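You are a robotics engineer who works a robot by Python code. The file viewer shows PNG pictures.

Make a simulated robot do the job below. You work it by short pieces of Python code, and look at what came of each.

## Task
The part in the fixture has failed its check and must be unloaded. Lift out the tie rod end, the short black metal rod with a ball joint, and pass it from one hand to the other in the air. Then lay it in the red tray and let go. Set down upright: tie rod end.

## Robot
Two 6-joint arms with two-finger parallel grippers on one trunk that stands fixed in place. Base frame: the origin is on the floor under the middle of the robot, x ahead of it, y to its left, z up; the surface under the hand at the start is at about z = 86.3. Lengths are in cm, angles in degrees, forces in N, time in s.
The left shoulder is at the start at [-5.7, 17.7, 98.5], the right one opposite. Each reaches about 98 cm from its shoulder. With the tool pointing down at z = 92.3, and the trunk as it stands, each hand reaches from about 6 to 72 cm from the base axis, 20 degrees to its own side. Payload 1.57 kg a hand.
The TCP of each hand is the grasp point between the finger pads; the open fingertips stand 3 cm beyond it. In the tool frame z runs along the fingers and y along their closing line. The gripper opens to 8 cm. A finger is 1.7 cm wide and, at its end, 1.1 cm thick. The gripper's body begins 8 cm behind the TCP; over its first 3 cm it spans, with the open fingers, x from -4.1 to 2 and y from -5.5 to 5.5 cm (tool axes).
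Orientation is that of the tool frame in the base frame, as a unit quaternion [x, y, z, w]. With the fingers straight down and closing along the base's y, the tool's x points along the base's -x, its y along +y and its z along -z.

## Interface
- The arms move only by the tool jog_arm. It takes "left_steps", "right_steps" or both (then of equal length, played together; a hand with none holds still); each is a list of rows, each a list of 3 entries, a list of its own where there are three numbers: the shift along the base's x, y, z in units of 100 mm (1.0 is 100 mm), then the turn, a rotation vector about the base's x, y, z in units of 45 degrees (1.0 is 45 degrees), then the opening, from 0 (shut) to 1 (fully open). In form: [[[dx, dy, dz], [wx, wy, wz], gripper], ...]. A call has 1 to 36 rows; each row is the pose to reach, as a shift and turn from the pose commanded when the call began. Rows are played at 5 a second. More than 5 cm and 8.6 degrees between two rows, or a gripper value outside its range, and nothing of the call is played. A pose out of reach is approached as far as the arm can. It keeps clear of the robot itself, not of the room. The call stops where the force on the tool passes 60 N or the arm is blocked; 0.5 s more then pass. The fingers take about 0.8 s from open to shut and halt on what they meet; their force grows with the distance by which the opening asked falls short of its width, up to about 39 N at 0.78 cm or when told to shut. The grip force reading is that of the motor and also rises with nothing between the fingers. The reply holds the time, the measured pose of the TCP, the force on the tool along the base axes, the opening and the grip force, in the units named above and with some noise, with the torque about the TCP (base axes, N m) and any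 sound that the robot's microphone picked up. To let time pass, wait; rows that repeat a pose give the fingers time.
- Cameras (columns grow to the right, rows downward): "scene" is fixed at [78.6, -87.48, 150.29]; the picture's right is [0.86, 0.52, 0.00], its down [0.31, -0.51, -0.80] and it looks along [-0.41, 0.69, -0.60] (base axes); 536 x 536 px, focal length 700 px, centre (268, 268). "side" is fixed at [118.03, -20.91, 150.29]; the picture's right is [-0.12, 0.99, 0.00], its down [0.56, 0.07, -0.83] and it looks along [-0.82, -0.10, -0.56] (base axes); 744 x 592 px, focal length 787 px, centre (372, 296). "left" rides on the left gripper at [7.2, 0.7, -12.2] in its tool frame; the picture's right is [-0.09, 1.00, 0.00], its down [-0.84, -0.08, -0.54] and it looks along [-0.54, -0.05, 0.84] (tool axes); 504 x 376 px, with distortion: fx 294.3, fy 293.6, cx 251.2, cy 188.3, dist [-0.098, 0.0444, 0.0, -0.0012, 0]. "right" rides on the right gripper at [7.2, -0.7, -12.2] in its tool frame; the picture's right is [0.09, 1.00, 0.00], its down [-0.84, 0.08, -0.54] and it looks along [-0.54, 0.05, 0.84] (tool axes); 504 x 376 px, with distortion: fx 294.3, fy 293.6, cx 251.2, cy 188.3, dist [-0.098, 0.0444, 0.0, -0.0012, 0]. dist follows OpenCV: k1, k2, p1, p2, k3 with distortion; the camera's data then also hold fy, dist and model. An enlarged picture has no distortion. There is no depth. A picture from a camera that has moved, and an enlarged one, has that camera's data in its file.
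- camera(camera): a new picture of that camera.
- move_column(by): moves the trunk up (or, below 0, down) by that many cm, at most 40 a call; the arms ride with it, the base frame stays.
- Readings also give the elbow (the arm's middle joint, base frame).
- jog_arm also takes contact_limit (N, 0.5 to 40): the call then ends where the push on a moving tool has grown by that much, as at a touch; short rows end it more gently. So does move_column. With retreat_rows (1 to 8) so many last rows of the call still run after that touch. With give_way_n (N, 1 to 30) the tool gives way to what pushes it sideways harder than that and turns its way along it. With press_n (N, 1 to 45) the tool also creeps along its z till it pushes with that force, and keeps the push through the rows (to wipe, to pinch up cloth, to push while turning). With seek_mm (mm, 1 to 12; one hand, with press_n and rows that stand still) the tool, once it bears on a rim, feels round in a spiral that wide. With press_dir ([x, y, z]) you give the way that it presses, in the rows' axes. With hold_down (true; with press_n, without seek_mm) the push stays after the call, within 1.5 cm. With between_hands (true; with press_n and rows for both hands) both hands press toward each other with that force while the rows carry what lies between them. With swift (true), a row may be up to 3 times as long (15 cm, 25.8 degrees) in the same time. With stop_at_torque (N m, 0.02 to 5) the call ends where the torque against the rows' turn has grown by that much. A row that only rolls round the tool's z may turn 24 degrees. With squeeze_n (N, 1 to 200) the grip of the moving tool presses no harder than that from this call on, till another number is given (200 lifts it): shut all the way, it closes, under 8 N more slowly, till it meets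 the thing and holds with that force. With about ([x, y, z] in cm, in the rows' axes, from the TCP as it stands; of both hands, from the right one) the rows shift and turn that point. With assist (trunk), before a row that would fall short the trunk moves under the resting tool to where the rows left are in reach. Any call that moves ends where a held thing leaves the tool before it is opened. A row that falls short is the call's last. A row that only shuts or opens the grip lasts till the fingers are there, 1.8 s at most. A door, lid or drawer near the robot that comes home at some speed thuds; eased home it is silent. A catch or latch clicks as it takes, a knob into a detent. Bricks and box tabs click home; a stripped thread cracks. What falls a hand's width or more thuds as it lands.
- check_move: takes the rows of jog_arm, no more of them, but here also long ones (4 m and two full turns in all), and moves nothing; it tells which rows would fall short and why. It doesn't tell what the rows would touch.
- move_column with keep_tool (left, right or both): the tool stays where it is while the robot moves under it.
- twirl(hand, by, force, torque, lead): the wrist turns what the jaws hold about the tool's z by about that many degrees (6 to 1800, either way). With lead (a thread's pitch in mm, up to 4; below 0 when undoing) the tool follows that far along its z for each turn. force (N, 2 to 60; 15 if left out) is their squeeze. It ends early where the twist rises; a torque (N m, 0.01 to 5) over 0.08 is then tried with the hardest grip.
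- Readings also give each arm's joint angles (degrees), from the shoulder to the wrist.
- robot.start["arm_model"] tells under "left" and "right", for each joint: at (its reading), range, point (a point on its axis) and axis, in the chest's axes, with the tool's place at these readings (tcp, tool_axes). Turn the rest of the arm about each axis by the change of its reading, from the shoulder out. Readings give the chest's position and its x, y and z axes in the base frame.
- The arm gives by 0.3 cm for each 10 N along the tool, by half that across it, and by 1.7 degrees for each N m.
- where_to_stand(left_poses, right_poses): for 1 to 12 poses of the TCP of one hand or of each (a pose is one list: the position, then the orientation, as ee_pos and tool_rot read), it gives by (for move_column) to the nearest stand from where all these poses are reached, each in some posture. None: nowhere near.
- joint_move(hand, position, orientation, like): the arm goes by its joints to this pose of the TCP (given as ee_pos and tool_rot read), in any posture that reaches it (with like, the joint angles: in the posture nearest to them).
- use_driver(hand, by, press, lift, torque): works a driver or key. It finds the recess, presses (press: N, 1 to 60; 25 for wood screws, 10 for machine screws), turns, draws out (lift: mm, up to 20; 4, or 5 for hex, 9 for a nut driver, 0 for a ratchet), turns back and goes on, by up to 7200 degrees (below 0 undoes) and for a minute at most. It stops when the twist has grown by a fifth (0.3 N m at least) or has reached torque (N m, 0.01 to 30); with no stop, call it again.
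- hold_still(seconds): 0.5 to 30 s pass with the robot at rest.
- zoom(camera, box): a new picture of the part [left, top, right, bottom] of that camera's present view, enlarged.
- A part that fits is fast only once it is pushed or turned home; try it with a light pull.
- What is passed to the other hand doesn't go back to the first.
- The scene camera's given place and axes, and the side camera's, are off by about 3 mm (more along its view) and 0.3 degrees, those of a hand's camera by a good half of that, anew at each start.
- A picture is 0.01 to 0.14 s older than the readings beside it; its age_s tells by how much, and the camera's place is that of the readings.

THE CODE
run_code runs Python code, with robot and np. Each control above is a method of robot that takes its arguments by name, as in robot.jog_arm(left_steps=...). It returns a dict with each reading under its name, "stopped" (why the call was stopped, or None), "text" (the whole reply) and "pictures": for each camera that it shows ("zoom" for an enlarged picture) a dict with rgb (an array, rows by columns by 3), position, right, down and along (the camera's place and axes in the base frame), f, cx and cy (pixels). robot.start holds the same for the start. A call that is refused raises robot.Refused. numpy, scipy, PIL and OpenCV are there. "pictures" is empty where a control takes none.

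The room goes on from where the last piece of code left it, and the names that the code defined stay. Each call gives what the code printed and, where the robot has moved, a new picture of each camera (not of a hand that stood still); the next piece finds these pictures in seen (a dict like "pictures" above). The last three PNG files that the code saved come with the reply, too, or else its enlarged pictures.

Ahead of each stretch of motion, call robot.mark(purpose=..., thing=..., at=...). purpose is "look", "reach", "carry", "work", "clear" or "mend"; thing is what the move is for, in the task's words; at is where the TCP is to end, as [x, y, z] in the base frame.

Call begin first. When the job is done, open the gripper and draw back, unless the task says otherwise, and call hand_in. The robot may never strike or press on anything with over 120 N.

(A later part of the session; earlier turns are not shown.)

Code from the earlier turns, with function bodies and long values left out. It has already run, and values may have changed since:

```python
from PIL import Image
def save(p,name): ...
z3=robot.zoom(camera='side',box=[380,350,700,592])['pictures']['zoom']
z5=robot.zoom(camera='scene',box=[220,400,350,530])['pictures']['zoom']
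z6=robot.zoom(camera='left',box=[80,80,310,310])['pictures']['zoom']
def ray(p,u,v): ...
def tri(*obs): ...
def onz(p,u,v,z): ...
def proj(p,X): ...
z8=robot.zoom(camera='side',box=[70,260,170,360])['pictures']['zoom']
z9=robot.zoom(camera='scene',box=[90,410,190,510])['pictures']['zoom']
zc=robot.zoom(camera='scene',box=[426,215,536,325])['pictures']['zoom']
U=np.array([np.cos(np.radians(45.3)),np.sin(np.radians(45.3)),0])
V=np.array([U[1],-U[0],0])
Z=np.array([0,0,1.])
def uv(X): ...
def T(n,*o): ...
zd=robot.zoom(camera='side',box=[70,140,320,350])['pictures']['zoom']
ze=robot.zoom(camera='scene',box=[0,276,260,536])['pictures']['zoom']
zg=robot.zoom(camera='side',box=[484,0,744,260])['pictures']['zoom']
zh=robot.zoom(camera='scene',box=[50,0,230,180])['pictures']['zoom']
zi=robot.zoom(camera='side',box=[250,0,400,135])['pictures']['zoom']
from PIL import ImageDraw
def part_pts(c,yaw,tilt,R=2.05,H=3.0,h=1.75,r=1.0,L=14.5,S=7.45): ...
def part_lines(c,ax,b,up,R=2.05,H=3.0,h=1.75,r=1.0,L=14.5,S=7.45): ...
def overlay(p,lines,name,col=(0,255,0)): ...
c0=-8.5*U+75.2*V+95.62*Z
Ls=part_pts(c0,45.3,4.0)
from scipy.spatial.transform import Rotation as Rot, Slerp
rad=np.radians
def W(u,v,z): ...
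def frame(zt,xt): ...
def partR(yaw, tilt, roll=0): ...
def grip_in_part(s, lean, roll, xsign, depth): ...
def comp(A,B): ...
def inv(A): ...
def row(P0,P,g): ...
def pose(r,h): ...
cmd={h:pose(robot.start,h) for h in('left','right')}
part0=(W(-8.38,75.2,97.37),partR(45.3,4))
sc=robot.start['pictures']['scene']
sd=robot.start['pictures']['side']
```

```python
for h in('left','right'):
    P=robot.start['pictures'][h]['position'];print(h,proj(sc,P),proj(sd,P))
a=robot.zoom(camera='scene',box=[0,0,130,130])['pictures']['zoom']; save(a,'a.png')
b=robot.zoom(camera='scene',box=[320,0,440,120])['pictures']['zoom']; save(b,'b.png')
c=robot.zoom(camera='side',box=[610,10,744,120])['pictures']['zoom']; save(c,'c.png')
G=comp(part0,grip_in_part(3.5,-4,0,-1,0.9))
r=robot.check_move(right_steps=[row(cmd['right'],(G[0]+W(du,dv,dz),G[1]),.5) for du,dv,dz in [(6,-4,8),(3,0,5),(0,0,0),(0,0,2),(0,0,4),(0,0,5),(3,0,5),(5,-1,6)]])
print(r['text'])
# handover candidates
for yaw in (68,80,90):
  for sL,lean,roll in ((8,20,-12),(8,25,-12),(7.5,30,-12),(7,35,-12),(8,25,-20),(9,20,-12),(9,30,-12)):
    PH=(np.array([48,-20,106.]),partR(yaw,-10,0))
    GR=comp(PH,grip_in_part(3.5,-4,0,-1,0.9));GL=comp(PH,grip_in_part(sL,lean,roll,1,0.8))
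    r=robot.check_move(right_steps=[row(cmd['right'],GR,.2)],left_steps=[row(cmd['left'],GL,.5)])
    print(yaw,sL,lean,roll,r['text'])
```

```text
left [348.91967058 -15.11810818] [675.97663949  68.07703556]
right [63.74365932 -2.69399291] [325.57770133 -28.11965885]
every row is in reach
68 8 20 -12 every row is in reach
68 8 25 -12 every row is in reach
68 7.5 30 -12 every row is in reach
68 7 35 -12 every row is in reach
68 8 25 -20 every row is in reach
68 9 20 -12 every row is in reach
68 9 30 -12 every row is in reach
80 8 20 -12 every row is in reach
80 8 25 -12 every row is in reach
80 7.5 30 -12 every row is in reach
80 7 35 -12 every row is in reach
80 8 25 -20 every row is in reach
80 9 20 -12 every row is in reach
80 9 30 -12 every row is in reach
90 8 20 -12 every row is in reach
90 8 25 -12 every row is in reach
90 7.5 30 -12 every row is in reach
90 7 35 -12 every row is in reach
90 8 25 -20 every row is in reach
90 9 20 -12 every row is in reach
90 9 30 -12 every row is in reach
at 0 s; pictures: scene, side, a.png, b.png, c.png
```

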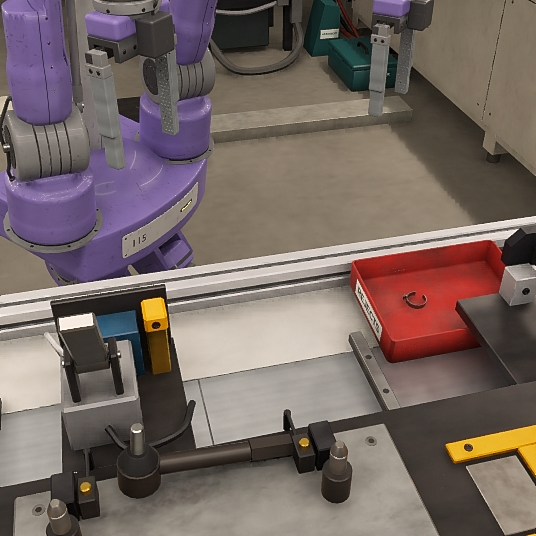

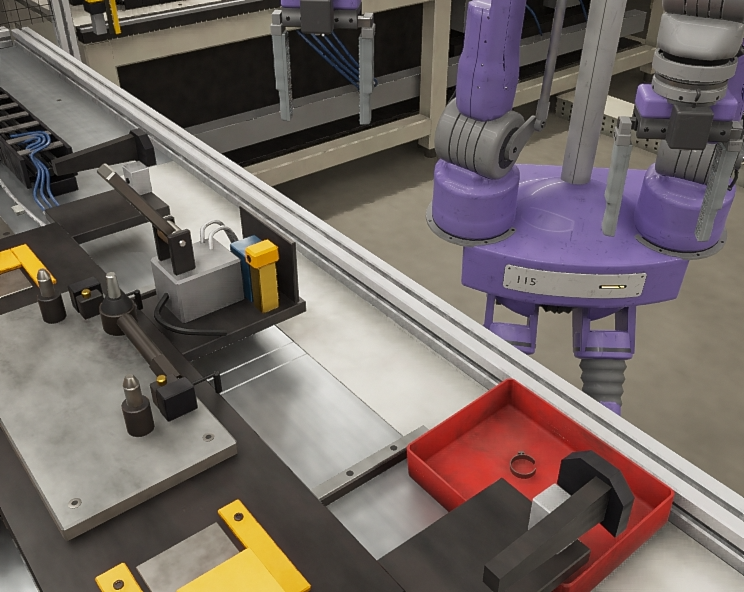

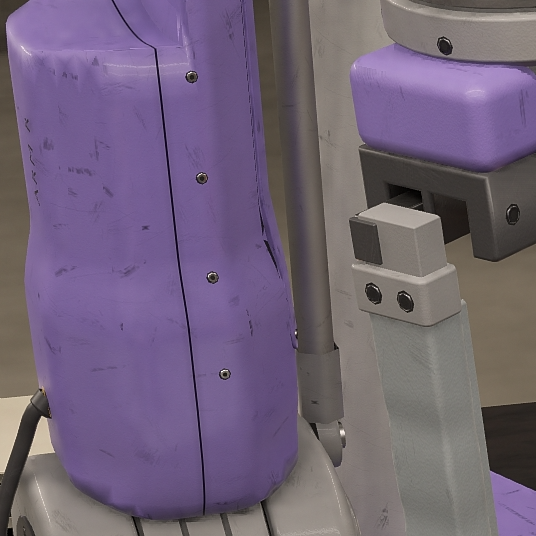

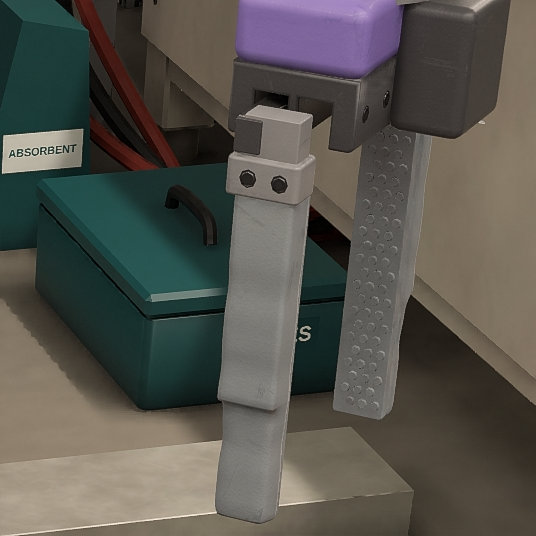

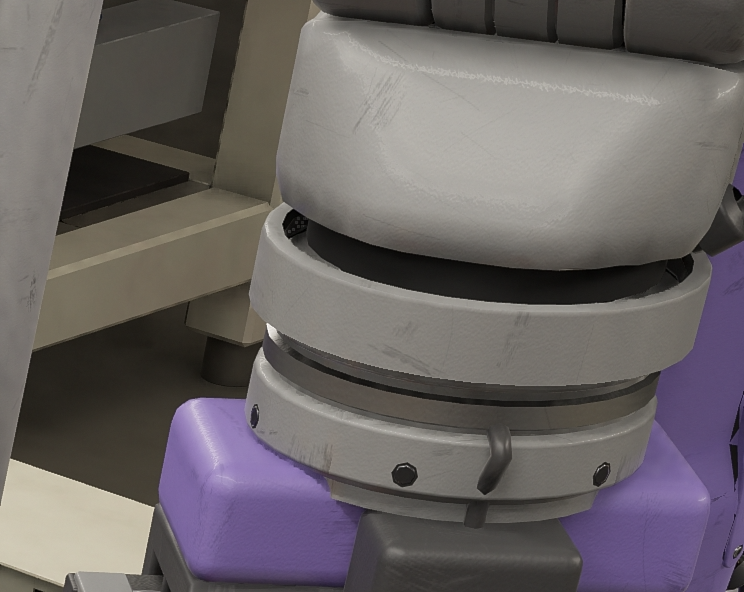

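```python
from math import comb
def bez(P,t):
    n=len(P)-1;return sum(comb(n,i)*(1-t)**(n-i)*t**i*np.array(P[i],float) for i in range(n+1))
def ease(t): return t*t*(3-2*t)
def path(P0,P1,n,via=(),rot=(0,1),e=ease):
    S=Slerp([0,1],Rot.concatenate([P0[1],P1[1]]));out=[]
    for i in range(1,n+1):
        t=i/n;out.append((bez([P0[0],*via,P1[0]],e(t)),S(float(e(np.clip((t-rot[0])/(rot[1]-rot[0]),0,1))))))
    return out
def rows(h,ps,g0,g1=None):
    g1=g0 if g1 is None else g1;n=len(ps)
    return [row(cmd[h],p,g0+(g1-g0)*min(1,(i+1)/(0.8*n))) for i,p in enumerate(ps)]
def steps(h,ps):
    q=[cmd[h]]+ps
    return max(np.linalg.norm(a[0]-b[0]) for a,b in zip(q,q[1:])),max(np.degrees((a[1]*b[1].inv()).magnitude()) for a,b in zip(q,q[1:]))
lever=np.array([W(u,66+t*6.8,103.3+t*9.9) for u in np.linspace(-12.7,-10.05,5) for t in np.linspace(0,1,20)])
def camclear(ps,y=-.7): return np.array([np.linalg.norm(lever-(p[0]+p[1].apply([7.2,y,-12.2])),axis=1).min() for p in ps]).round(1)
gR=grip_in_part(3.6,-4,0,-1,1.0)
G=comp(part0,gR)
pre=(G[0]+W(2.5,0,4.2),G[1])
ps=path(cmd['right'],pre,16,via=[W(0,62,113),W(1.5,74.5,107.5)],rot=(0,.85))
print(steps('right',ps),camclear(ps),camclear(path(pre,G,6)))
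rs=rows('right',ps,1,.55)
ck=robot.check_move(right_steps=rs)['text'];print(ck)
if ck.startswith('every row'):
    robot.mark(purpose='reach',thing='tie rod end',at=[float(x) for x in G[0]])
    r=robot.jog_arm(right_steps=rs);cmd['right']=ps[-1];print(r['text']);print(pre[0])
    a=robot.zoom(camera='scene',box=[110,350,280,520])['pictures']['zoom']; save(a,'a.png')
    b=robot.zoom(camera='side',box=[50,230,230,400])['pictures']['zoom']; save(b,'b.png')
```

```text
(np.float64(3.408740128202157), np.float64(4.990185913153368)) [33.2 31.7 29.4 26.4 23.  19.4 15.7 12.4  9.5  7.4  5.9  5.1  4.6  4.2
  4.   3.9] [3.7 3.3 3.1 3.2 3.5 3.6]
every row is in reach
t: 3.5
left_ee_pos: [45.69, -0.67, 113.25]
left_tool_rot: [0.0, 1.0, 0.0, 0.0]
left_contact_force: [0.1, 0.0, 0.5]
left_wrist_torque: [0.01, 0.01, 0.0]
left_finger_gap: 7.98
left_finger_force: 0.0
left_joint angles: [-22.0, 15.5, 0.0, 69.9, -3.2, 82.1, 22.2]
left_elbow: [7.78, 14.01, 129.89]
right_ee_pos: [51.63, -54.41, 103.26]
right_tool_rot: [-0.384, 0.923, 0.002, -0.001]
right_contact_force: [0.7, 0.0, -0.5]
right_wrist_torque: [0.01, 0.02, 0.03]
right_finger_gap: 4.31
right_finger_force: 0.1
right_joint angles: [34.8, 46.1, 0.0, 69.5, 4.8, 83.4, -80.3]
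right_elbow: [17.86, -31.53, 119.22]
right joints allow a turn about the tool's z of: [250.0, -90.0]
trunk travel left (down, up): [-26.8, 6.0]
chest position: [-8.59, 0.03, 98.9]
chest axes: [[0.989, 0.0, -0.1477], [0.0, 1.0, 0.0], [0.1477, 0.0, 0.989]]
[ 51.84221215 -54.52213775 103.31887669]
at 4 s; pictures: scene, right, side, a.png, b.png
```

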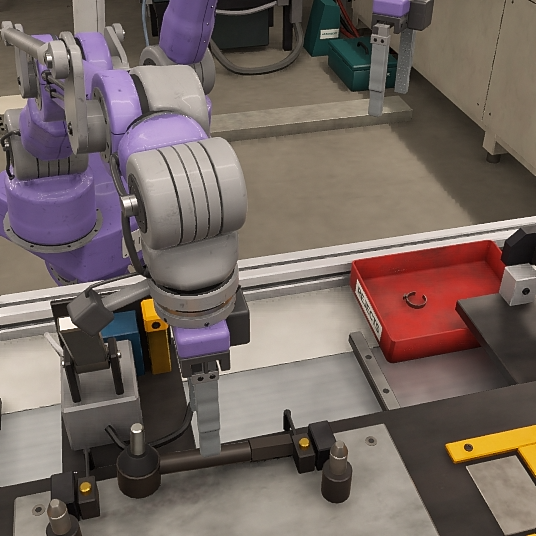

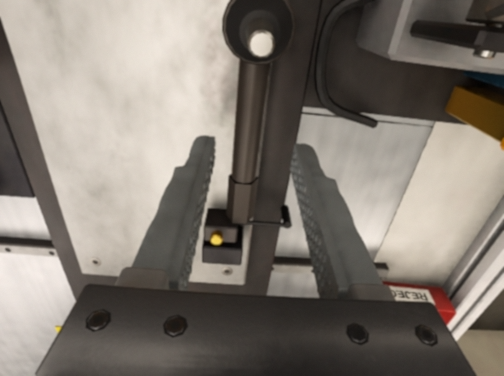

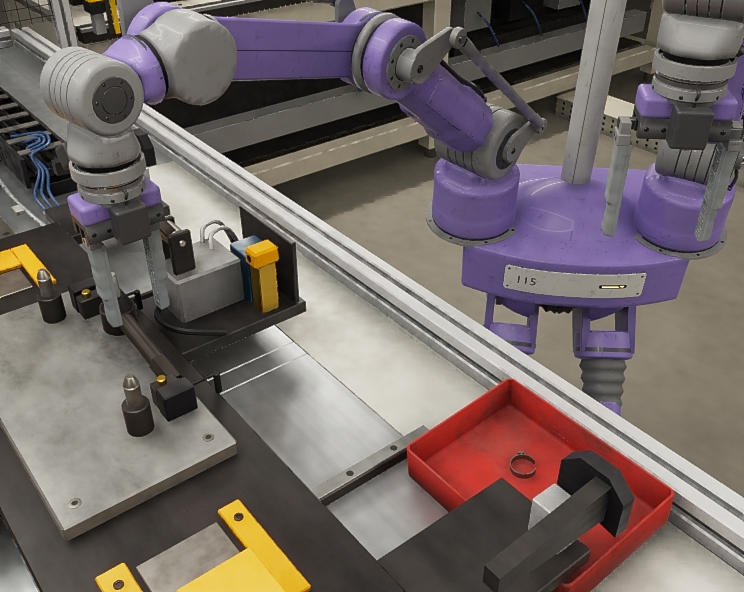

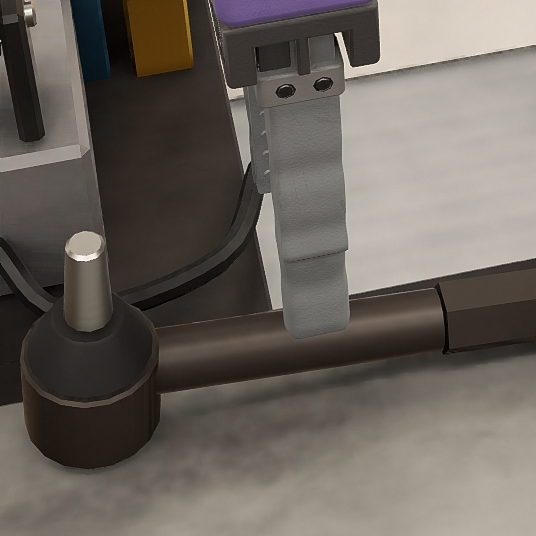

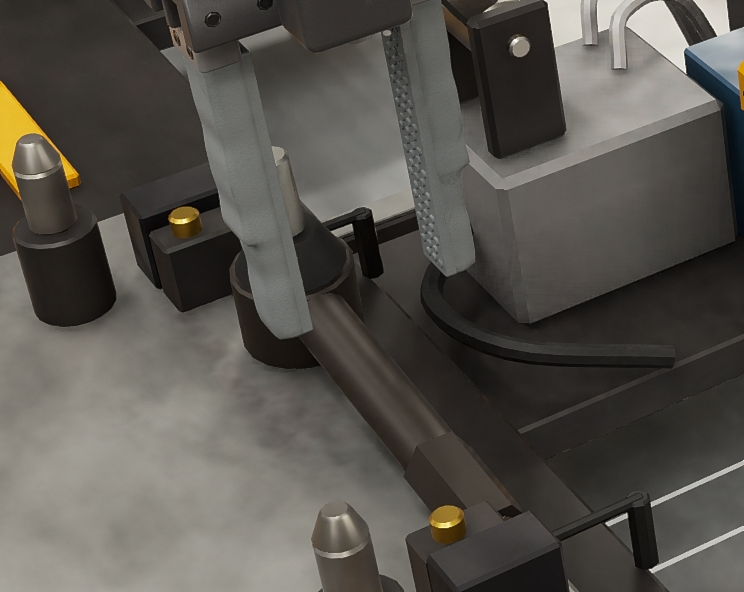

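```python
PR=pose(r,'right');rc=seen['right']
def finger_lines(P,gap):
    out=[]
    for s in(-1,1):
        q=[[x,s*(gap/2+y),3] for x,y in((-.85,0),(.85,0),(.85,1.1),(-.85,1.1),(-.85,0))]
        out.append(P[0]+P[1].apply(q))
    return out
overlay(a,finger_lines(PR,4.31),'o1.png');overlay(b,finger_lines(PR,4.31),'o2.png')
c=robot.zoom(camera='scene',box=[50,255,170,375])['pictures']['zoom']
C=rc['position'];print(uv(C))
box=[np.array([C+sx*1.5*rc['right']+sy*1.5*rc['down']-d*rc['along'] for sx,sy in((-1,-1),(1,-1),(1,1),(-1,1),(-1,-1))]) for d in(0,2.5)]
overlay(c,box,'o3.png')
print('stud',proj(rc,W(-7.98,75.2,102.95)),'gold',proj(rc,[59.5,-49.3,98.64]))
T('stud',(z9,251,92),(z8,318,85),(rc,261,43))
```

```text
[ -9.6   75.67 115.48]
stud [257.55412154  52.57081415] gold [214.67738493 246.03821919]
stud [ 47.65 -58.64 102.82] [0.19, 0.05, 0.17] uvz [ -8.16  75.12 102.82]
at 4 s; pictures: o1.png, o2.png, o3.png
```

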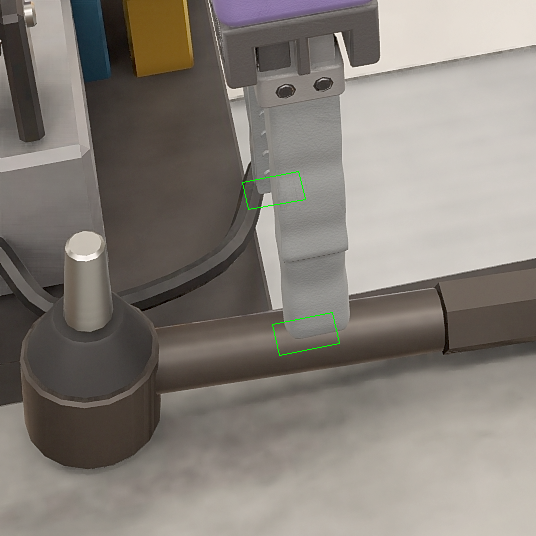

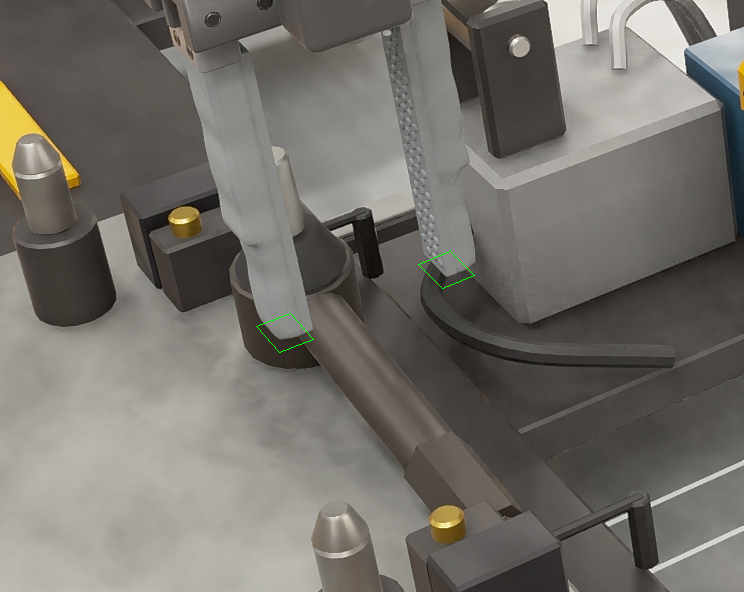

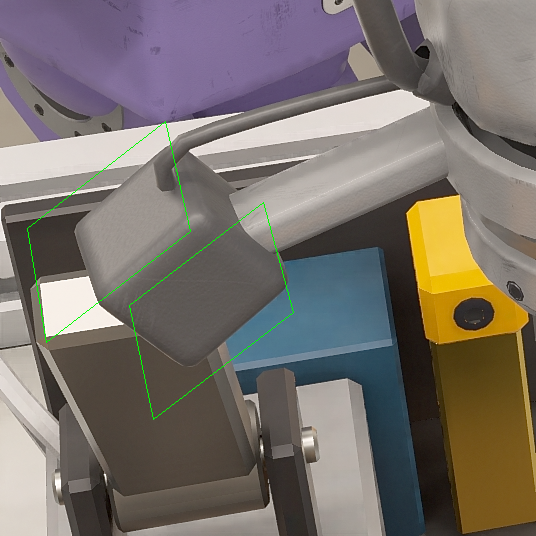

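```python
FL=finger_lines(PR,4.31)
for X in FL[0][:4]: print(uv(X),proj(a,X).round(),proj(b,X).round())
X0=FL[0][3]
Xo=T('tip',(a,*(proj(a,X0)+[10,-16])),(b,*(proj(b,X0)+[-1,-10])))
off=Xo-X0;print('offset uvz',uv(off))
print('stud',proj(rc,W(-7.98,75.2,102.95)-off),'gold',proj(rc,np.array([59.5,-49.3,98.64])-off))
zr=robot.zoom(camera='right',box=[110,0,400,280])['pictures']['zoom']
def plines(P):
    ax,bb,up=P[1].as_matrix().T
    return part_lines(P[0]-1.75*up,ax,bb,up,R=2.0,H=2.85,h=1.75,r=.95,L=14.5,S=7.33)
overlay(zr,plines((part0[0]-off,part0[1]))+FL,'o1.png')
```

```text
[ -1.51  77.11 100.25] [332. 313.] [313. 339.]
[ -3.21  77.11 100.25] [273. 325.] [290. 314.]
[ -3.22  78.21 100.25] [279. 356.] [257. 327.]
[ -1.52  78.21 100.25] [340. 344.] [279. 353.]
tip [ 54.77 -55.9  100.84] [0.02, 0.02] uvz [ -1.21  78.25 100.84]
offset uvz [0.31 0.04 0.59]
stud [258.83096088  42.74319381] gold [215.93914642 238.01340888]
at 4 s; pictures: o1.png
```

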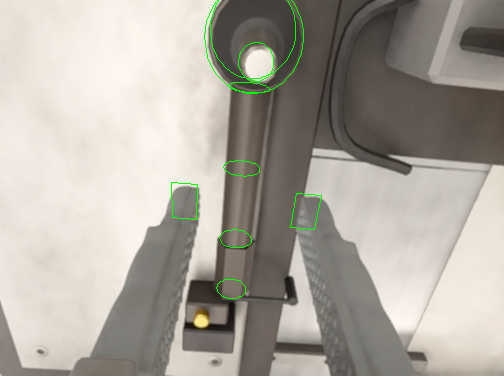

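```python
off=W(.3,.05,.55)
partT=(part0[0]-off,part0[1])
gR=grip_in_part(3.5,-4,0,-1,1.15)
G=comp(partT,gR);G=(G[0]+W(0,.08,0),G[1])
ps=path(cmd['right'],G,7,via=[G[0]+W(.8,0,2.6)])
print(camclear(ps))
r=robot.jog_arm(right_steps=rows('right',ps,.55),contact_limit=8)
print(r['stopped'],r['right_ee_pos'],G[0],r['right_contact_force'])
if not r['stopped']:
    cmd['right']=ps[-1]
    r=robot.jog_arm(right_steps=[[[0,0,0],[0,0,0],0]]);print(r['text'])
a=robot.zoom(camera='scene',box=[110,350,320,530])['pictures']['zoom']; save(a,'a.png')
b=robot.zoom(camera='side',box=[50,250,230,420])['pictures']['zoom']; save(b,'b.png')
```

```text
[3.7 3.4 3.2 3.2 3.5 3.9 4.1]
None [49.66, -56.64, 98.47] [ 49.82386284 -56.60438492  98.42585234] [-0.1, 0.2, 0.2]
t: 7.3
left_ee_pos: [45.7, -0.68, 113.25]
left_tool_rot: [0.0, 1.0, 0.0, 0.0]
left_contact_force: [0.0, 0.2, -1.0]
left_mean force: [0.22, 0.24, -0.06]
left_wrist_torque: [0.01, 0.0, 0.04]
left_finger_gap: 7.98
left_finger_force: 0.1
left_joint angles: [-22.0, 15.5, 0.0, 69.9, -3.2, 82.1, 22.2]
left_elbow: [7.78, 14.01, 129.89]
right_ee_pos: [49.65, -56.61, 98.47]
right_tool_rot: [-0.384, 0.923, -0.001, -0.002]
right_contact_force: [0.1, -0.5, 0.7]
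right_mean force: [0.02, -0.3, -0.08]
right_wrist_torque: [0.01, -0.03, -0.01]
right_finger_gap: 1.82
right_finger_force: 38.8
right_joint angles: [37.1, 42.5, 0.0, 81.7, 4.9, 83.1, -82.5]
right_elbow: [16.34, -31.62, 120.86]
right joints allow a turn about the tool's z of: [250.0, -90.0]
trunk travel left (down, up): [-26.8, 6.0]
chest position: [-8.58, 0.02, 98.9]
chest axes: [[0.989, 0.0, -0.1478], [0.0, 1.0, 0.0001], [0.1478, -0.0001, 0.989]]
at 7 s; pictures: scene, right, side, a.png, b.png
```

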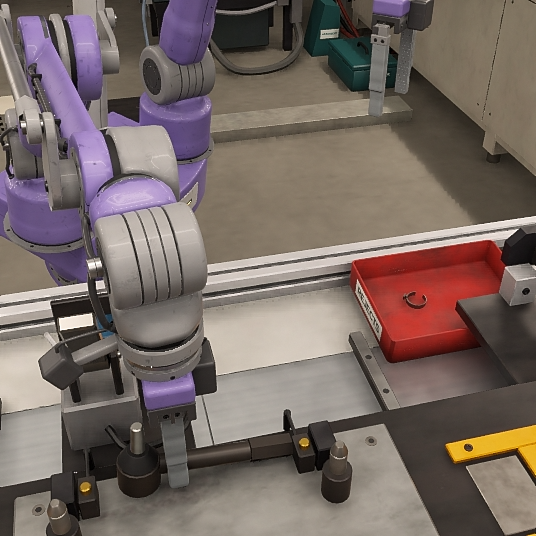

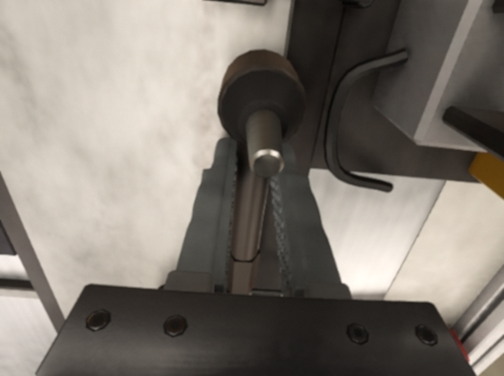

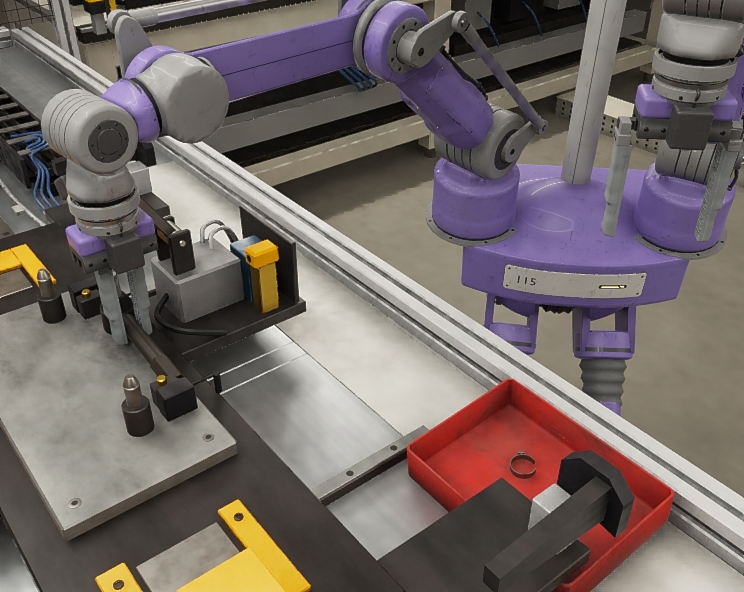

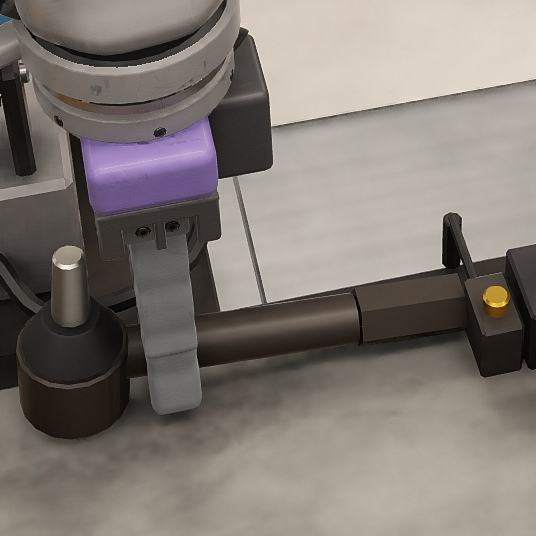

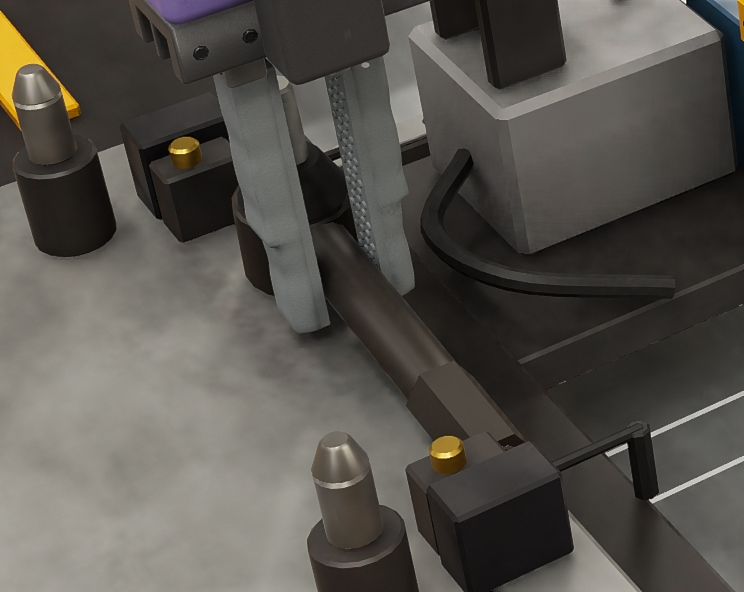

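```python
from scipy.interpolate import PchipInterpolator, CubicSpline
from scipy.spatial import cKDTree
PRg=pose(r,'right'); inR=comp(inv(PRg),partT)   # part in right tool
rc_grip=seen['right']
def boxpts(x,y,z,d=.5):
    g=np.stack(np.meshgrid(*[np.linspace(a,b,max(2,int(abs(b-a)/d)+1)) for a,b in(x,y,z)],indexing='ij'),-1)
    m=np.ones(g.shape[:3],bool);m[1:-1,1:-1,1:-1]=False;return g[m]
def cyl(rr,z0,z1): return np.array([[rr*np.cos(t),rr*np.sin(t),z] for t in np.linspace(0,6.28,40) for z in np.arange(z0,z1+.1,.5)])
def handpts(gap,cy):
    P=[boxpts((-.85,.85),(s*gap/2,s*(gap/2+1.1)),(0,3)) for s in(-1,1)]+[boxpts((-.9,.9),(s*gap/2,s*(gap/2+1.5)),(-9,0)) for s in(-1,1)]
    P+=[boxpts((-2,2),(-4.7,4.7),(-12.3,-8)),boxpts((-4.1,-2),(-1.8,1.8),(-12.3,-7.9)),cyl(4.1,-19,-12.3),cyl(5.5,-26,-19),boxpts((5.8,9.8),(cy-1.4,cy+1.4),(-15.3,-11.4))]
    return np.vstack(P)
def wp(P,pts): return P[0]+P[1].apply(pts)
def dist(A,B): return round(float(cKDTree(A).query(B)[0].min()),2)
def uvbox(u,v,z): 
    q=boxpts(u,v,z,.4);return q[:,:1]*U+q[:,1:2]*V+q[:,2:]*Z-off
def floorz(v): return 88.35-(v-43.6)*.092
obs={'overhang':uvbox((34.2,45.1),(55.2,70),(91.4,92.8)),'clamp':uvbox((40,46),(54.5,60),(92.8,103.5)),
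 'walls':np.vstack([uvbox((24,24.5),(43.4,58.7),(87,92.5)),uvbox((45.1,45.6),(43.4,58.7),(87,92.5)),uvbox((24,45.6),(43.2,43.7),(88,92.5)),uvbox((24,45.6),(58.2,58.7),(87,91.1))]),
 'ring':np.array([W(31.8+1.45*np.cos(t),48.95+1.45*np.sin(t),z)-off for t in np.linspace(0,6.28,30) for z in(88,88.3,88.7)]),
 'rail':uvbox((10,60),(36.5,41),(92,93.4))}
partpts=np.vstack([cyl(2,-1.75,1.1),cyl(.7,1.1,5.6),cyl(1.0,2,14.5)[:,[2,0,1]]])
def place_pose(u,v,ang,tilt=3.7):
    n=Z+.092*V;n/=np.linalg.norm(n);d=np.cos(rad(ang))*U-np.sin(rad(ang))*V;d=d-n*(d@n);d/=np.linalg.norm(d)
    R=Rot.from_matrix(np.c_[d,np.cross(n,d),n])*Rot.from_euler('Y',tilt,degrees=True)
    return W(u,v,floorz(v))+1.88*n-off,R
PF=place_pose(30.1,54.1,30)
for sL,lean,roll in((8,20,-12),(7.8,24,-12),(7.3,26,-14),(7,28,-15)):
    gL=grip_in_part(sL,lean,roll,1,.75)
    hh=dist(wp(inv(inR),handpts(4,-.7)),wp(gL,handpts(4,.7)))
    GF=comp(PF,gL);H=wp(GF,handpts(3.2,.7))
    Hu=np.array([uv(x+off) for x in H]);
    print(sL,lean,roll,'hands',hh,{k:dist(H,o) for k,o in obs.items()},'floor',(Hu[:,2]-floorz(Hu[:,1])).min().round(2))
print({k:dist(wp(PF,partpts),o) for k,o in obs.items()})
gL=grip_in_part(7.8,24,-12,1,.75)
PH=(W(17,56,101),partR(75,4))
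GRH=comp(PH,inv(inR));GLH=comp(PH,gL);preL=(GLH[0]-5.5*GLH[1].apply([0,0,1]),GLH[1])
print(uv(GRH[0]),uv(GLH[0]),uv(preL[0]),GRH[0])
g0=cmd['right'][0];e=uv(GRH[0]-g0)
tk=[0,3,6,9,12,17,26];wk=[(0,0,0),(-.1,0,1.5),(0,0,4.2),(2.3,0,5.8),(6.2,-1.5,6.3),(13.5,-10,5.8),tuple(e)]
cs=PchipInterpolator(tk+[27],wk+[tuple(e)]);N=26
S=Slerp([0,1],Rot.concatenate([cmd['right'][1],GRH[1]]))
psR=[(g0+W(*cs(i)),S(float(ease(np.clip((i-10)/16,0,1))))) for i in range(1,N+1)]
psL=path(cmd['left'],preL,N,via=[preL[0]-6*GLH[1].apply([0,0,1])])
print(steps('right',psR),steps('left',psL),camclear(psR))
fx=np.vstack([uvbox((6.2,7.9),(75.4,78.1),(95.5,98.7)),uvbox((7.9,9.9),(74.9,78.3),(95.5,98.9)),uvbox((7.7,10),(79.5,82),(95.5,102.2)),uvbox((6.6,7.4),(71.8,75.4),(94,97.5)),uvbox((-15,-2.8),(53.5,60),(93,101.8))])
print([dist(wp(comp(p,inR),partpts),fx) for p in psR])
print([dist(wp(p,handpts(2,-.7)),lever-off) for p in psR])
print([dist(wp(p,handpts(2,-.7)),wp(q,handpts(6,.7))) for p,q in zip(psR,psL)])
rsR=rows('right',psR,0);rsL=rows('left',psL,1,.52)
print(robot.check_move(right_steps=rsR,left_steps=rsL)['text'])
print(robot.check_move(right_steps=[rsR[-1]]*3,left_steps=[rsL[-1],row(cmd['left'],GLH,.5),row(cmd['left'],comp(PF,gL),.5)])['text'])
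```

```text
8 20 -12 hands 0.87 {'overhang': 2.54, 'clamp': 2.28, 'walls': 2.15, 'ring': 1.57, 'rail': 4.13} floor -0.2
7.8 24 -12 hands 1.42 {'overhang': 2.52, 'clamp': 2.52, 'walls': 2.06, 'ring': 1.37, 'rail': 3.7} floor -0.22
7.3 26 -14 hands 1.3 {'overhang': 2.37, 'clamp': 2.61, 'walls': 2.03, 'ring': 0.9, 'rail': 3.22} floor -0.28
7 28 -15 hands 1.39 {'overhang': 2.24, 'clamp': 2.67, 'walls': 1.99, 'ring': 0.65, 'rail': 2.67} floor -0.32
{'overhang': 2.61, 'clamp': 5.35, 'walls': 1.89, 'ring': 1.36, 'rail': 5.83}
[ 19.9   54.3  102.65] [ 24.46  51.25 102.4 ] [ 26.18  49.07 107.14] [ 52.59517386 -24.04573203 102.65      ]
(np.float64(2.49841817081507), np.float64(2.758597101671015)) (np.float64(1.1733359078836858), np.float64(6.337936352273178)) [ 3.8  3.6  3.3  3.1  3.2  3.5  3.9  4.2  4.5  4.7  5.   5.7  6.5  7.8
  9.4 11.3 13.1 14.9 16.9 19.  21.1 23.  24.7 26.1 27.  27.3]
[0.05, 0.06, 0.07, 0.1, 0.12, 0.87, 1.53, 1.94, 2.27, 2.52, 2.79, 3.14, 3.74, 4.66, 4.99, 5.01, 5.5, 6.33, 7.52, 9.07, 10.82, 12.57, 14.18, 15.48, 16.36, 16.68]
[1.59, 1.56, 1.56, 1.67, 1.85, 2.25, 2.7, 3.15, 3.47, 3.57, 3.57, 3.84, 4.56, 5.68, 7.11, 8.79, 10.57, 12.43, 14.5, 16.65, 18.76, 20.7, 22.36, 23.66, 24.53, 24.84]
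[45.66, 45.38, 44.94, 44.3, 43.54, 42.71, 41.62, 40.25, 38.85, 37.31, 35.25, 33.03, 30.61, 27.84, 24.98, 22.3, 20.02, 17.86, 15.47, 13.17, 10.88, 8.68, 6.76, 5.2, 4.2, 3.85]
every row is in reach
every row is in reach
at 7 s; pictures: scene, side
```

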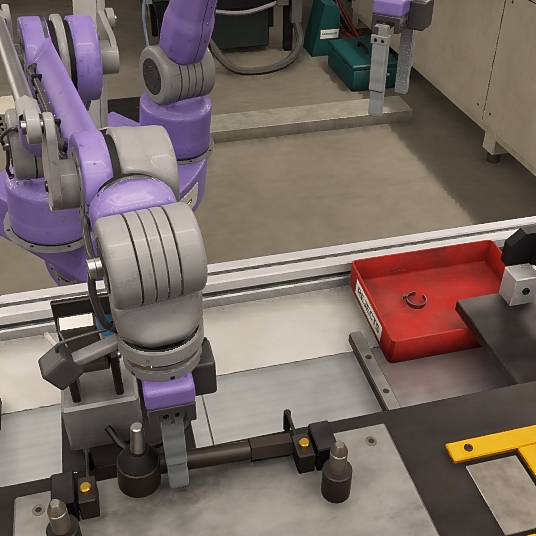

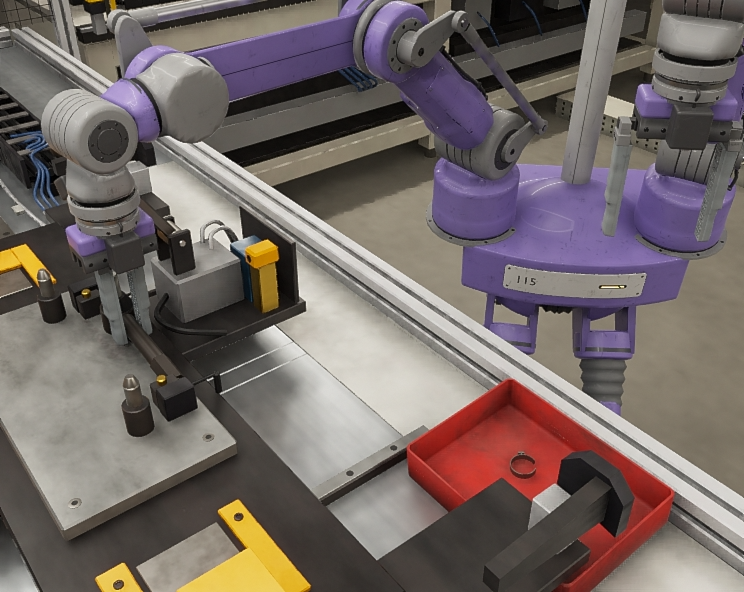

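```python
for pl in((30.1,54.1,30),(30.3,54.1,33),(30.4,54.2,35)):
  PF=place_pose(*pl);print(pl,{k:dist(wp(PF,partpts),o) for k,o in obs.items()})
  for sL,lean,roll in((8,26,-3),(8,26,0),(7.5,29,-3),(8.5,23,-3),(7,32,-3)):
    gL=grip_in_part(sL,lean,roll,1,.75)
    hh=dist(wp(inv(inR),handpts(4,-.7)),wp(gL,handpts(4,.7)))
    GF=comp(PF,gL);H=wp(GF,handpts(3.2,.7))
    Hu=np.array([uv(x+off) for x in H]);
    print('  ',sL,lean,roll,'hands',hh,{k:dist(H,o) for k,o in obs.items()},'floor',(Hu[:,2]-floorz(Hu[:,1])).min().round(2))
```

```text
(30.1, 54.1, 30) {'overhang': 2.61, 'clamp': 5.35, 'walls': 1.89, 'ring': 1.36, 'rail': 5.83}
   8 26 -3 hands 2.0 {'overhang': 2.32, 'clamp': 1.38, 'walls': 2.54, 'ring': 1.52, 'rail': 3.68} floor 0.16
   8 26 0 hands 2.01 {'overhang': 2.22, 'clamp': 0.96, 'walls': 2.75, 'ring': 1.55, 'rail': 3.84} floor 0.29
   7.5 29 -3 hands 2.06 {'overhang': 2.13, 'clamp': 1.4, 'walls': 2.64, 'ring': 1.08, 'rail': 2.98} floor 0.16
   8.5 23 -3 hands 1.93 {'overhang': 2.5, 'clamp': 1.37, 'walls': 2.43, 'ring': 2.0, 'rail': 4.39} floor 0.14
   7 32 -3 hands 1.64 {'overhang': 1.94, 'clamp': 1.41, 'walls': 2.74, 'ring': 0.67, 'rail': 2.35} floor 0.19
(30.3, 54.1, 33) {'overhang': 2.49, 'clamp': 5.6, 'walls': 1.83, 'ring': 1.25, 'rail': 5.24}
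   8 26 -3 hands 2.0 {'overhang': 2.76, 'clamp': 2.0, 'walls': 2.16, 'ring': 1.47, 'rail': 3.53} floor 0.15
   8 26 0 hands 2.01 {'overhang': 2.66, 'clamp': 1.57, 'walls': 2.36, 'ring': 1.49, 'rail': 3.6} floor 0.29
   7.5 29 -3 hands 2.06 {'overhang': 2.56, 'clamp': 2.01, 'walls': 2.28, 'ring': 1.01, 'rail': 2.76} floor 0.17
   8.5 23 -3 hands 1.93 {'overhang': 2.97, 'clamp': 1.99, 'walls': 2.04, 'ring': 1.95, 'rail': 4.29} floor 0.14
   7 32 -3 hands 1.64 {'overhang': 2.35, 'clamp': 2.03, 'walls': 2.36, 'ring': 0.63, 'rail': 1.99} floor 0.18
(30.4, 54.2, 35) {'overhang': 2.4, 'clamp': 5.71, 'walls': 1.53, 'ring': 1.25, 'rail': 4.97}
   8 26 -3 hands 2.0 {'overhang': 2.96, 'clamp': 2.31, 'walls': 2.01, 'ring': 1.37, 'rail': 3.56} floor 0.15
   8 26 0 hands 2.01 {'overhang': 2.86, 'clamp': 1.89, 'walls': 2.22, 'ring': 1.4, 'rail': 3.58} floor 0.29
   7.5 29 -3 hands 2.06 {'overhang': 2.74, 'clamp': 2.32, 'walls': 2.14, 'ring': 0.92, 'rail': 2.78} floor 0.17
   8.5 23 -3 hands 1.93 {'overhang': 3.18, 'clamp': 2.29, 'walls': 1.88, 'ring': 1.87, 'rail': 4.3} floor 0.14
   7 32 -3 hands 1.64 {'overhang': 2.53, 'clamp': 2.34, 'walls': 2.23, 'ring': 0.57, 'rail': 1.98} floor 0.18
at 7 s; pictures: none, as the robot has not moved
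```

```python
PF=place_pose(30.3,54.2,33)
gL=grip_in_part(8,26,-1,1,.8)
PH=(W(17,56,101),partR(78,4))
GRH=comp(PH,inv(inR));GLH=comp(PH,gL);preL=(GLH[0]-5*GLH[1].apply([0,0,1]),GLH[1])
g0=cmd['right'][0];e=uv(GRH[0]-g0)
tk=[0,3,6,9,12,16,24];wk=[(0,0,0),(-.2,0.03,1.5),(-.1,0.05,4.2),(2.3,0,5.8),(6.2,-1.5,6.3),(13,-9,5.8),tuple(e)]
N=24;cs=PchipInterpolator(tk+[N+1],wk+[tuple(e)])
S=Slerp([0,1],Rot.concatenate([cmd['right'][1],GRH[1]]))
psR=[(g0+W(*cs(i)),S(float(ease(np.clip((i-10)/14,0,1))))) for i in range(1,N+1)]
psL=path(cmd['left'],preL,N,via=[preL[0]-6*GLH[1].apply([0,0,1])])
print(min(dist(wp(p,handpts(2,-.7)),wp(q,handpts(6,.7))) for p,q in zip(psR,psL)),min(dist(wp(q,handpts(8,.7)),obs['clamp']) for q in psL))
rsR=rows('right',psR,0);rsL=rows('left',psL,1,.52)
ck=robot.check_move(right_steps=rsR+[rsR[-1]],left_steps=rsL+[row(cmd['left'],GLH,.52)])['text'];print(ck)
if ck.startswith('every row'):
    robot.mark(purpose='carry',thing='tie rod end',at=[float(x) for x in GRH[0]])
    r=robot.jog_arm(right_steps=rsR,left_steps=rsL);print(r['text']);print(GRH[0],preL[0])
    if not r['stopped']: cmd['right']=psR[-1];cmd['left']=psL[-1]
    def zoomat(cam,X,hw):
        p=proj(robot.start['pictures'][cam],X);return robot.zoom(camera=cam,box=[int(p[0]-hw),int(p[1]-hw),int(p[0]+hw),int(p[1]+hw)])['pictures']['zoom']
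    X=wp(PH,[6,0,3])
    a=zoomat('scene',X,90);save(a,'a.png');b=zoomat('side',X,100);save(b,'b.png')
```

```text
4.47 9.05
every row is in reach
t: 12.6
left_ee_pos: [54.14, -15.96, 106.73]
left_tool_rot: [0.751, 0.607, -0.196, 0.17]
left_contact_force: [0.4, 0.8, 0.3]
left_wrist_torque: [0.0, 0.0, -0.02]
left_finger_gap: 4.11
left_finger_force: 0.1
left_joint angles: [-21.8, 37.7, 0.0, 73.7, 26.9, 77.3, -85.6]
left_elbow: [17.98, 9.77, 122.3]
right_ee_pos: [52.26, -23.83, 102.56]
right_tool_rot: [-0.628, 0.779, -0.003, -0.003]
right_contact_force: [0.4, 0.8, -3.4]
right_wrist_torque: [0.0, -0.03, 0.02]
right_finger_gap: 1.82
right_finger_force: 39.0
right_joint angles: [6.5, 20.8, 0.0, 85.8, 0.5, 81.6, -84.3]
right_elbow: [11.11, -19.35, 128.6]
left joints allow a turn about the tool's z of: [80.0, -250.0]
right joints allow a turn about the tool's z of: [250.0, -80.0]
trunk travel left (down, up): [-26.8, 6.0]
chest position: [-8.56, 0.01, 98.9]
chest axes: [[0.989, 0.0, -0.148], [0.0, 1.0, 0.0002], [0.148, -0.0002, 0.989]]
[ 52.42337663 -24.00662102 102.65      ] [ 54.05971806 -15.95564757 106.67634791]
at 13 s; pictures: scene, right, left, side, a.png, b.png
```

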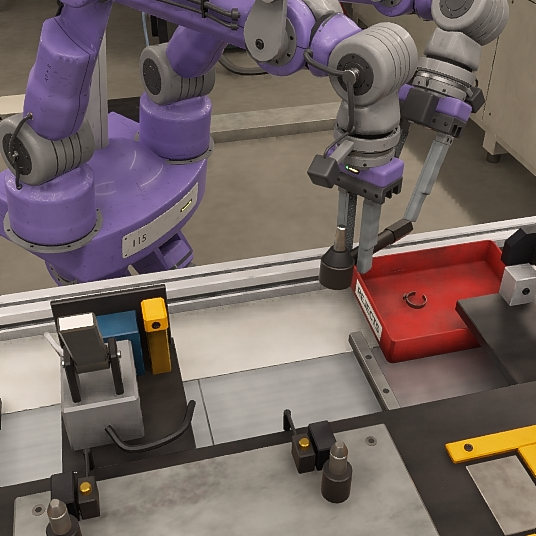

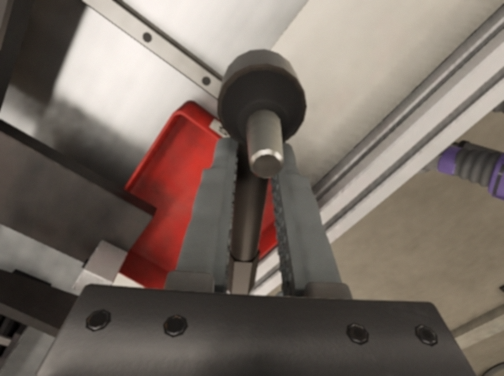

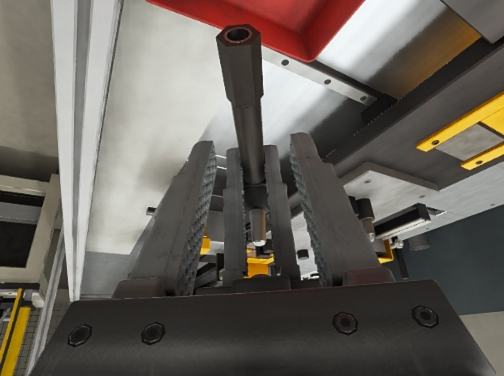

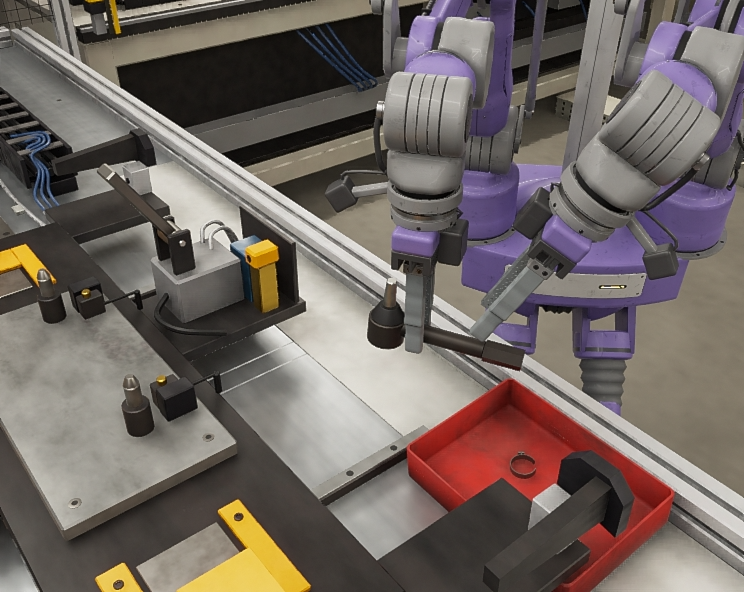

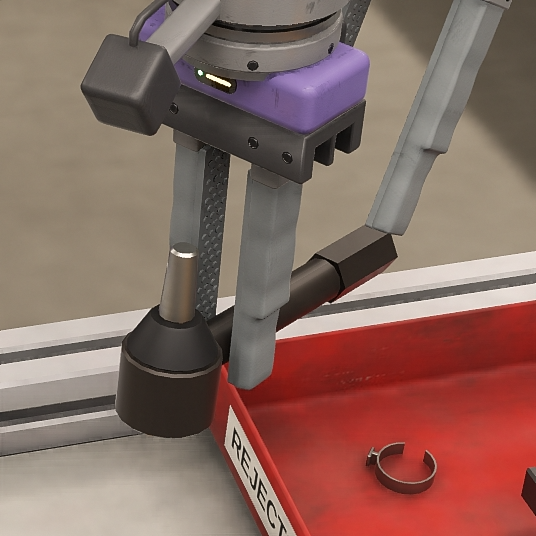

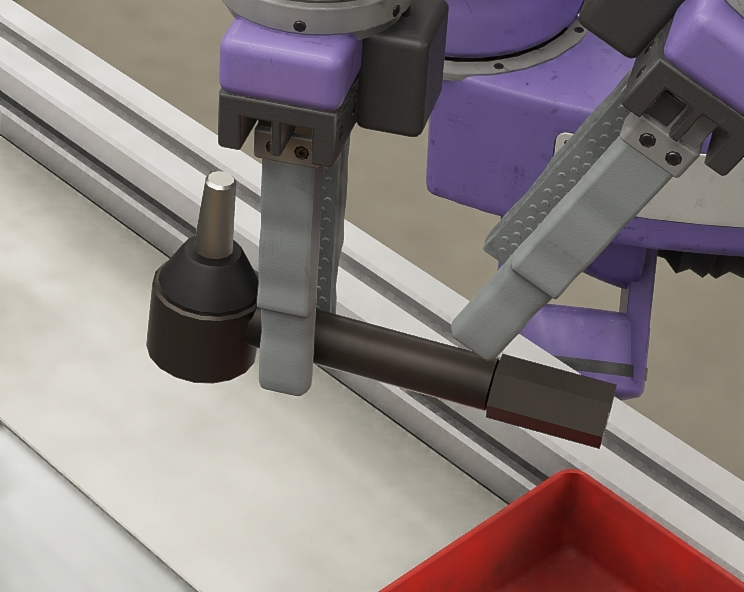

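```python
PR=pose(r,'right');PL=pose(r,'left');Pn=comp(PR,inR)
Xs=T('stud',(a,183,248),(b,220,178));print('pred',uv(wp(Pn,[0,0,5.58])))
zl=robot.zoom(camera='left',box=[120,0,390,270])['pictures']['zoom']
Ls=plines(Pn)+finger_lines(PL,4.11)+finger_lines(PR,1.85)
overlay(a,[l+off for l in Ls],'o1.png');overlay(b,[l+off for l in Ls],'o2.png');overlay(zl,Ls,'o3.png')
```

```text
stud [ 51.61 -26.72 107.11] [0.02, 0.02] uvz [ 17.31  55.48 107.11]
pred [ 17.35  55.53 106.49]
at 13 s; pictures: o1.png, o2.png, o3.png
```

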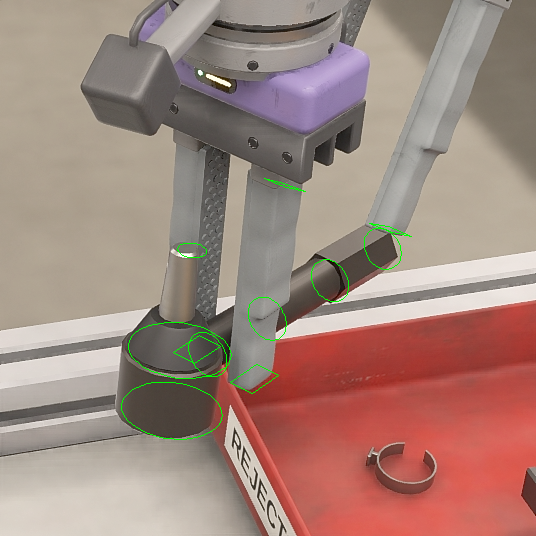

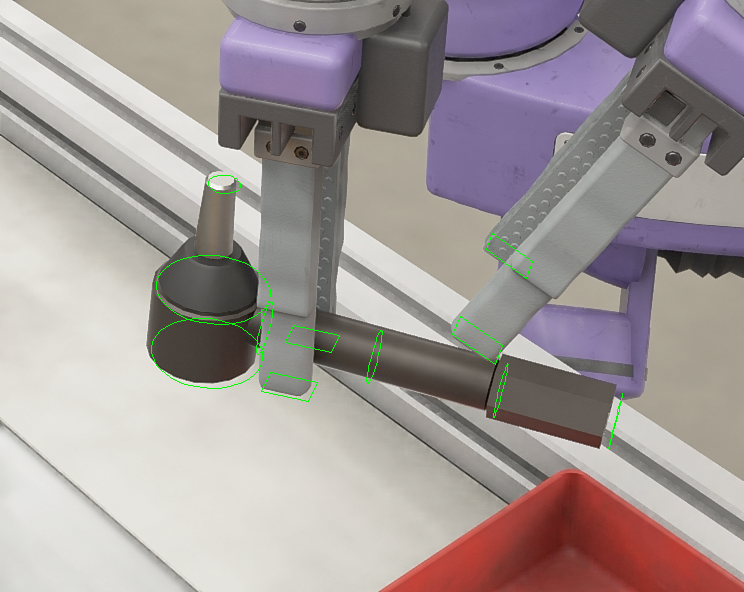

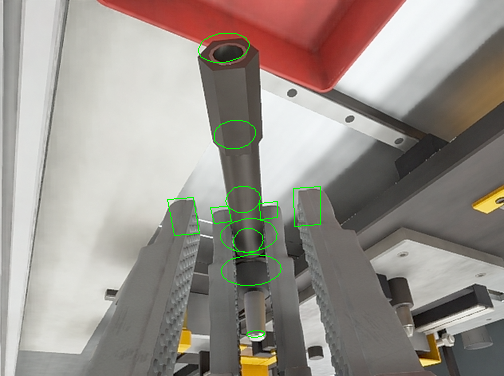

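```python
Pn2=(Pn[0]-0.08*Pn[1].apply([1,0,0]),Pn[1])
GLH=comp(Pn2,gL);GLH=(GLH[0]+GLH[1].apply([0,.07,0])-(PL[0]-cmd['left'][0]),GLH[1])
ps=path(cmd['left'],GLH,7)
robot.mark(purpose='reach',thing='tie rod end',at=[float(x) for x in GLH[0]])
r=robot.jog_arm(left_steps=rows('left',ps,.52,.42),contact_limit=8)
print(r['stopped'],r['left_ee_pos'],GLH[0],r['left_contact_force'],r['right_contact_force'])
if not r['stopped'] and np.linalg.norm(r['left_ee_pos']-GLH[0])<.3:
    cmd['left']=ps[-1]
    r=robot.jog_arm(left_steps=[[[0,0,0],[0,0,0],0]])
print(r['text'])
X=wp(PH,[6,0,3])
a=zoomat('scene',X,90);save(a,'a.png');b=zoomat('side',X,100);save(b,'b.png')
```

```text
None [53.43, -18.19, 102.13] [ 53.43719454 -18.33288347 102.18772321] [0.0, 0.0, -1.3] [0.3, -0.4, -4.7]
t: 16.0
left_ee_pos: [53.36, -18.24, 102.09]
left_tool_rot: [0.752, 0.606, -0.196, 0.172]
left_contact_force: [-0.2, 0.7, -0.5]
left_mean force: [0.09, 0.03, -0.01]
left_wrist_torque: [0.02, 0.07, -0.04]
left_finger_gap: 1.82
left_finger_force: 39.3
left_joint angles: [-23.7, 37.2, 0.0, 82.6, 26.9, 76.1, -84.1]
left_elbow: [17.38, 9.1, 122.77]
right_ee_pos: [52.27, -23.84, 102.57]
right_tool_rot: [-0.628, 0.779, -0.002, -0.004]
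right_contact_force: [0.4, -0.9, -3.4]
right_mean force: [-0.09, 0.3, -3.66]
right_wrist_torque: [0.02, -0.02, 0.0]
right_finger_gap: 1.82
right_finger_force: 39.4
right_joint angles: [6.5, 20.9, 0.0, 85.8, 0.5, 81.6, -84.3]
right_elbow: [11.18, -19.18, 128.29]
left joints allow a turn about the tool's z of: [80.0, -250.0]
trunk travel left (down, up): [-26.8, 6.0]
chest position: [-8.56, 0.02, 98.9]
chest axes: [[0.989, 0.0, -0.148], [0.0, 1.0, 0.0001], [0.148, -0.0001, 0.989]]
at 16 s; pictures: scene, left, side, a.png, b.png
```

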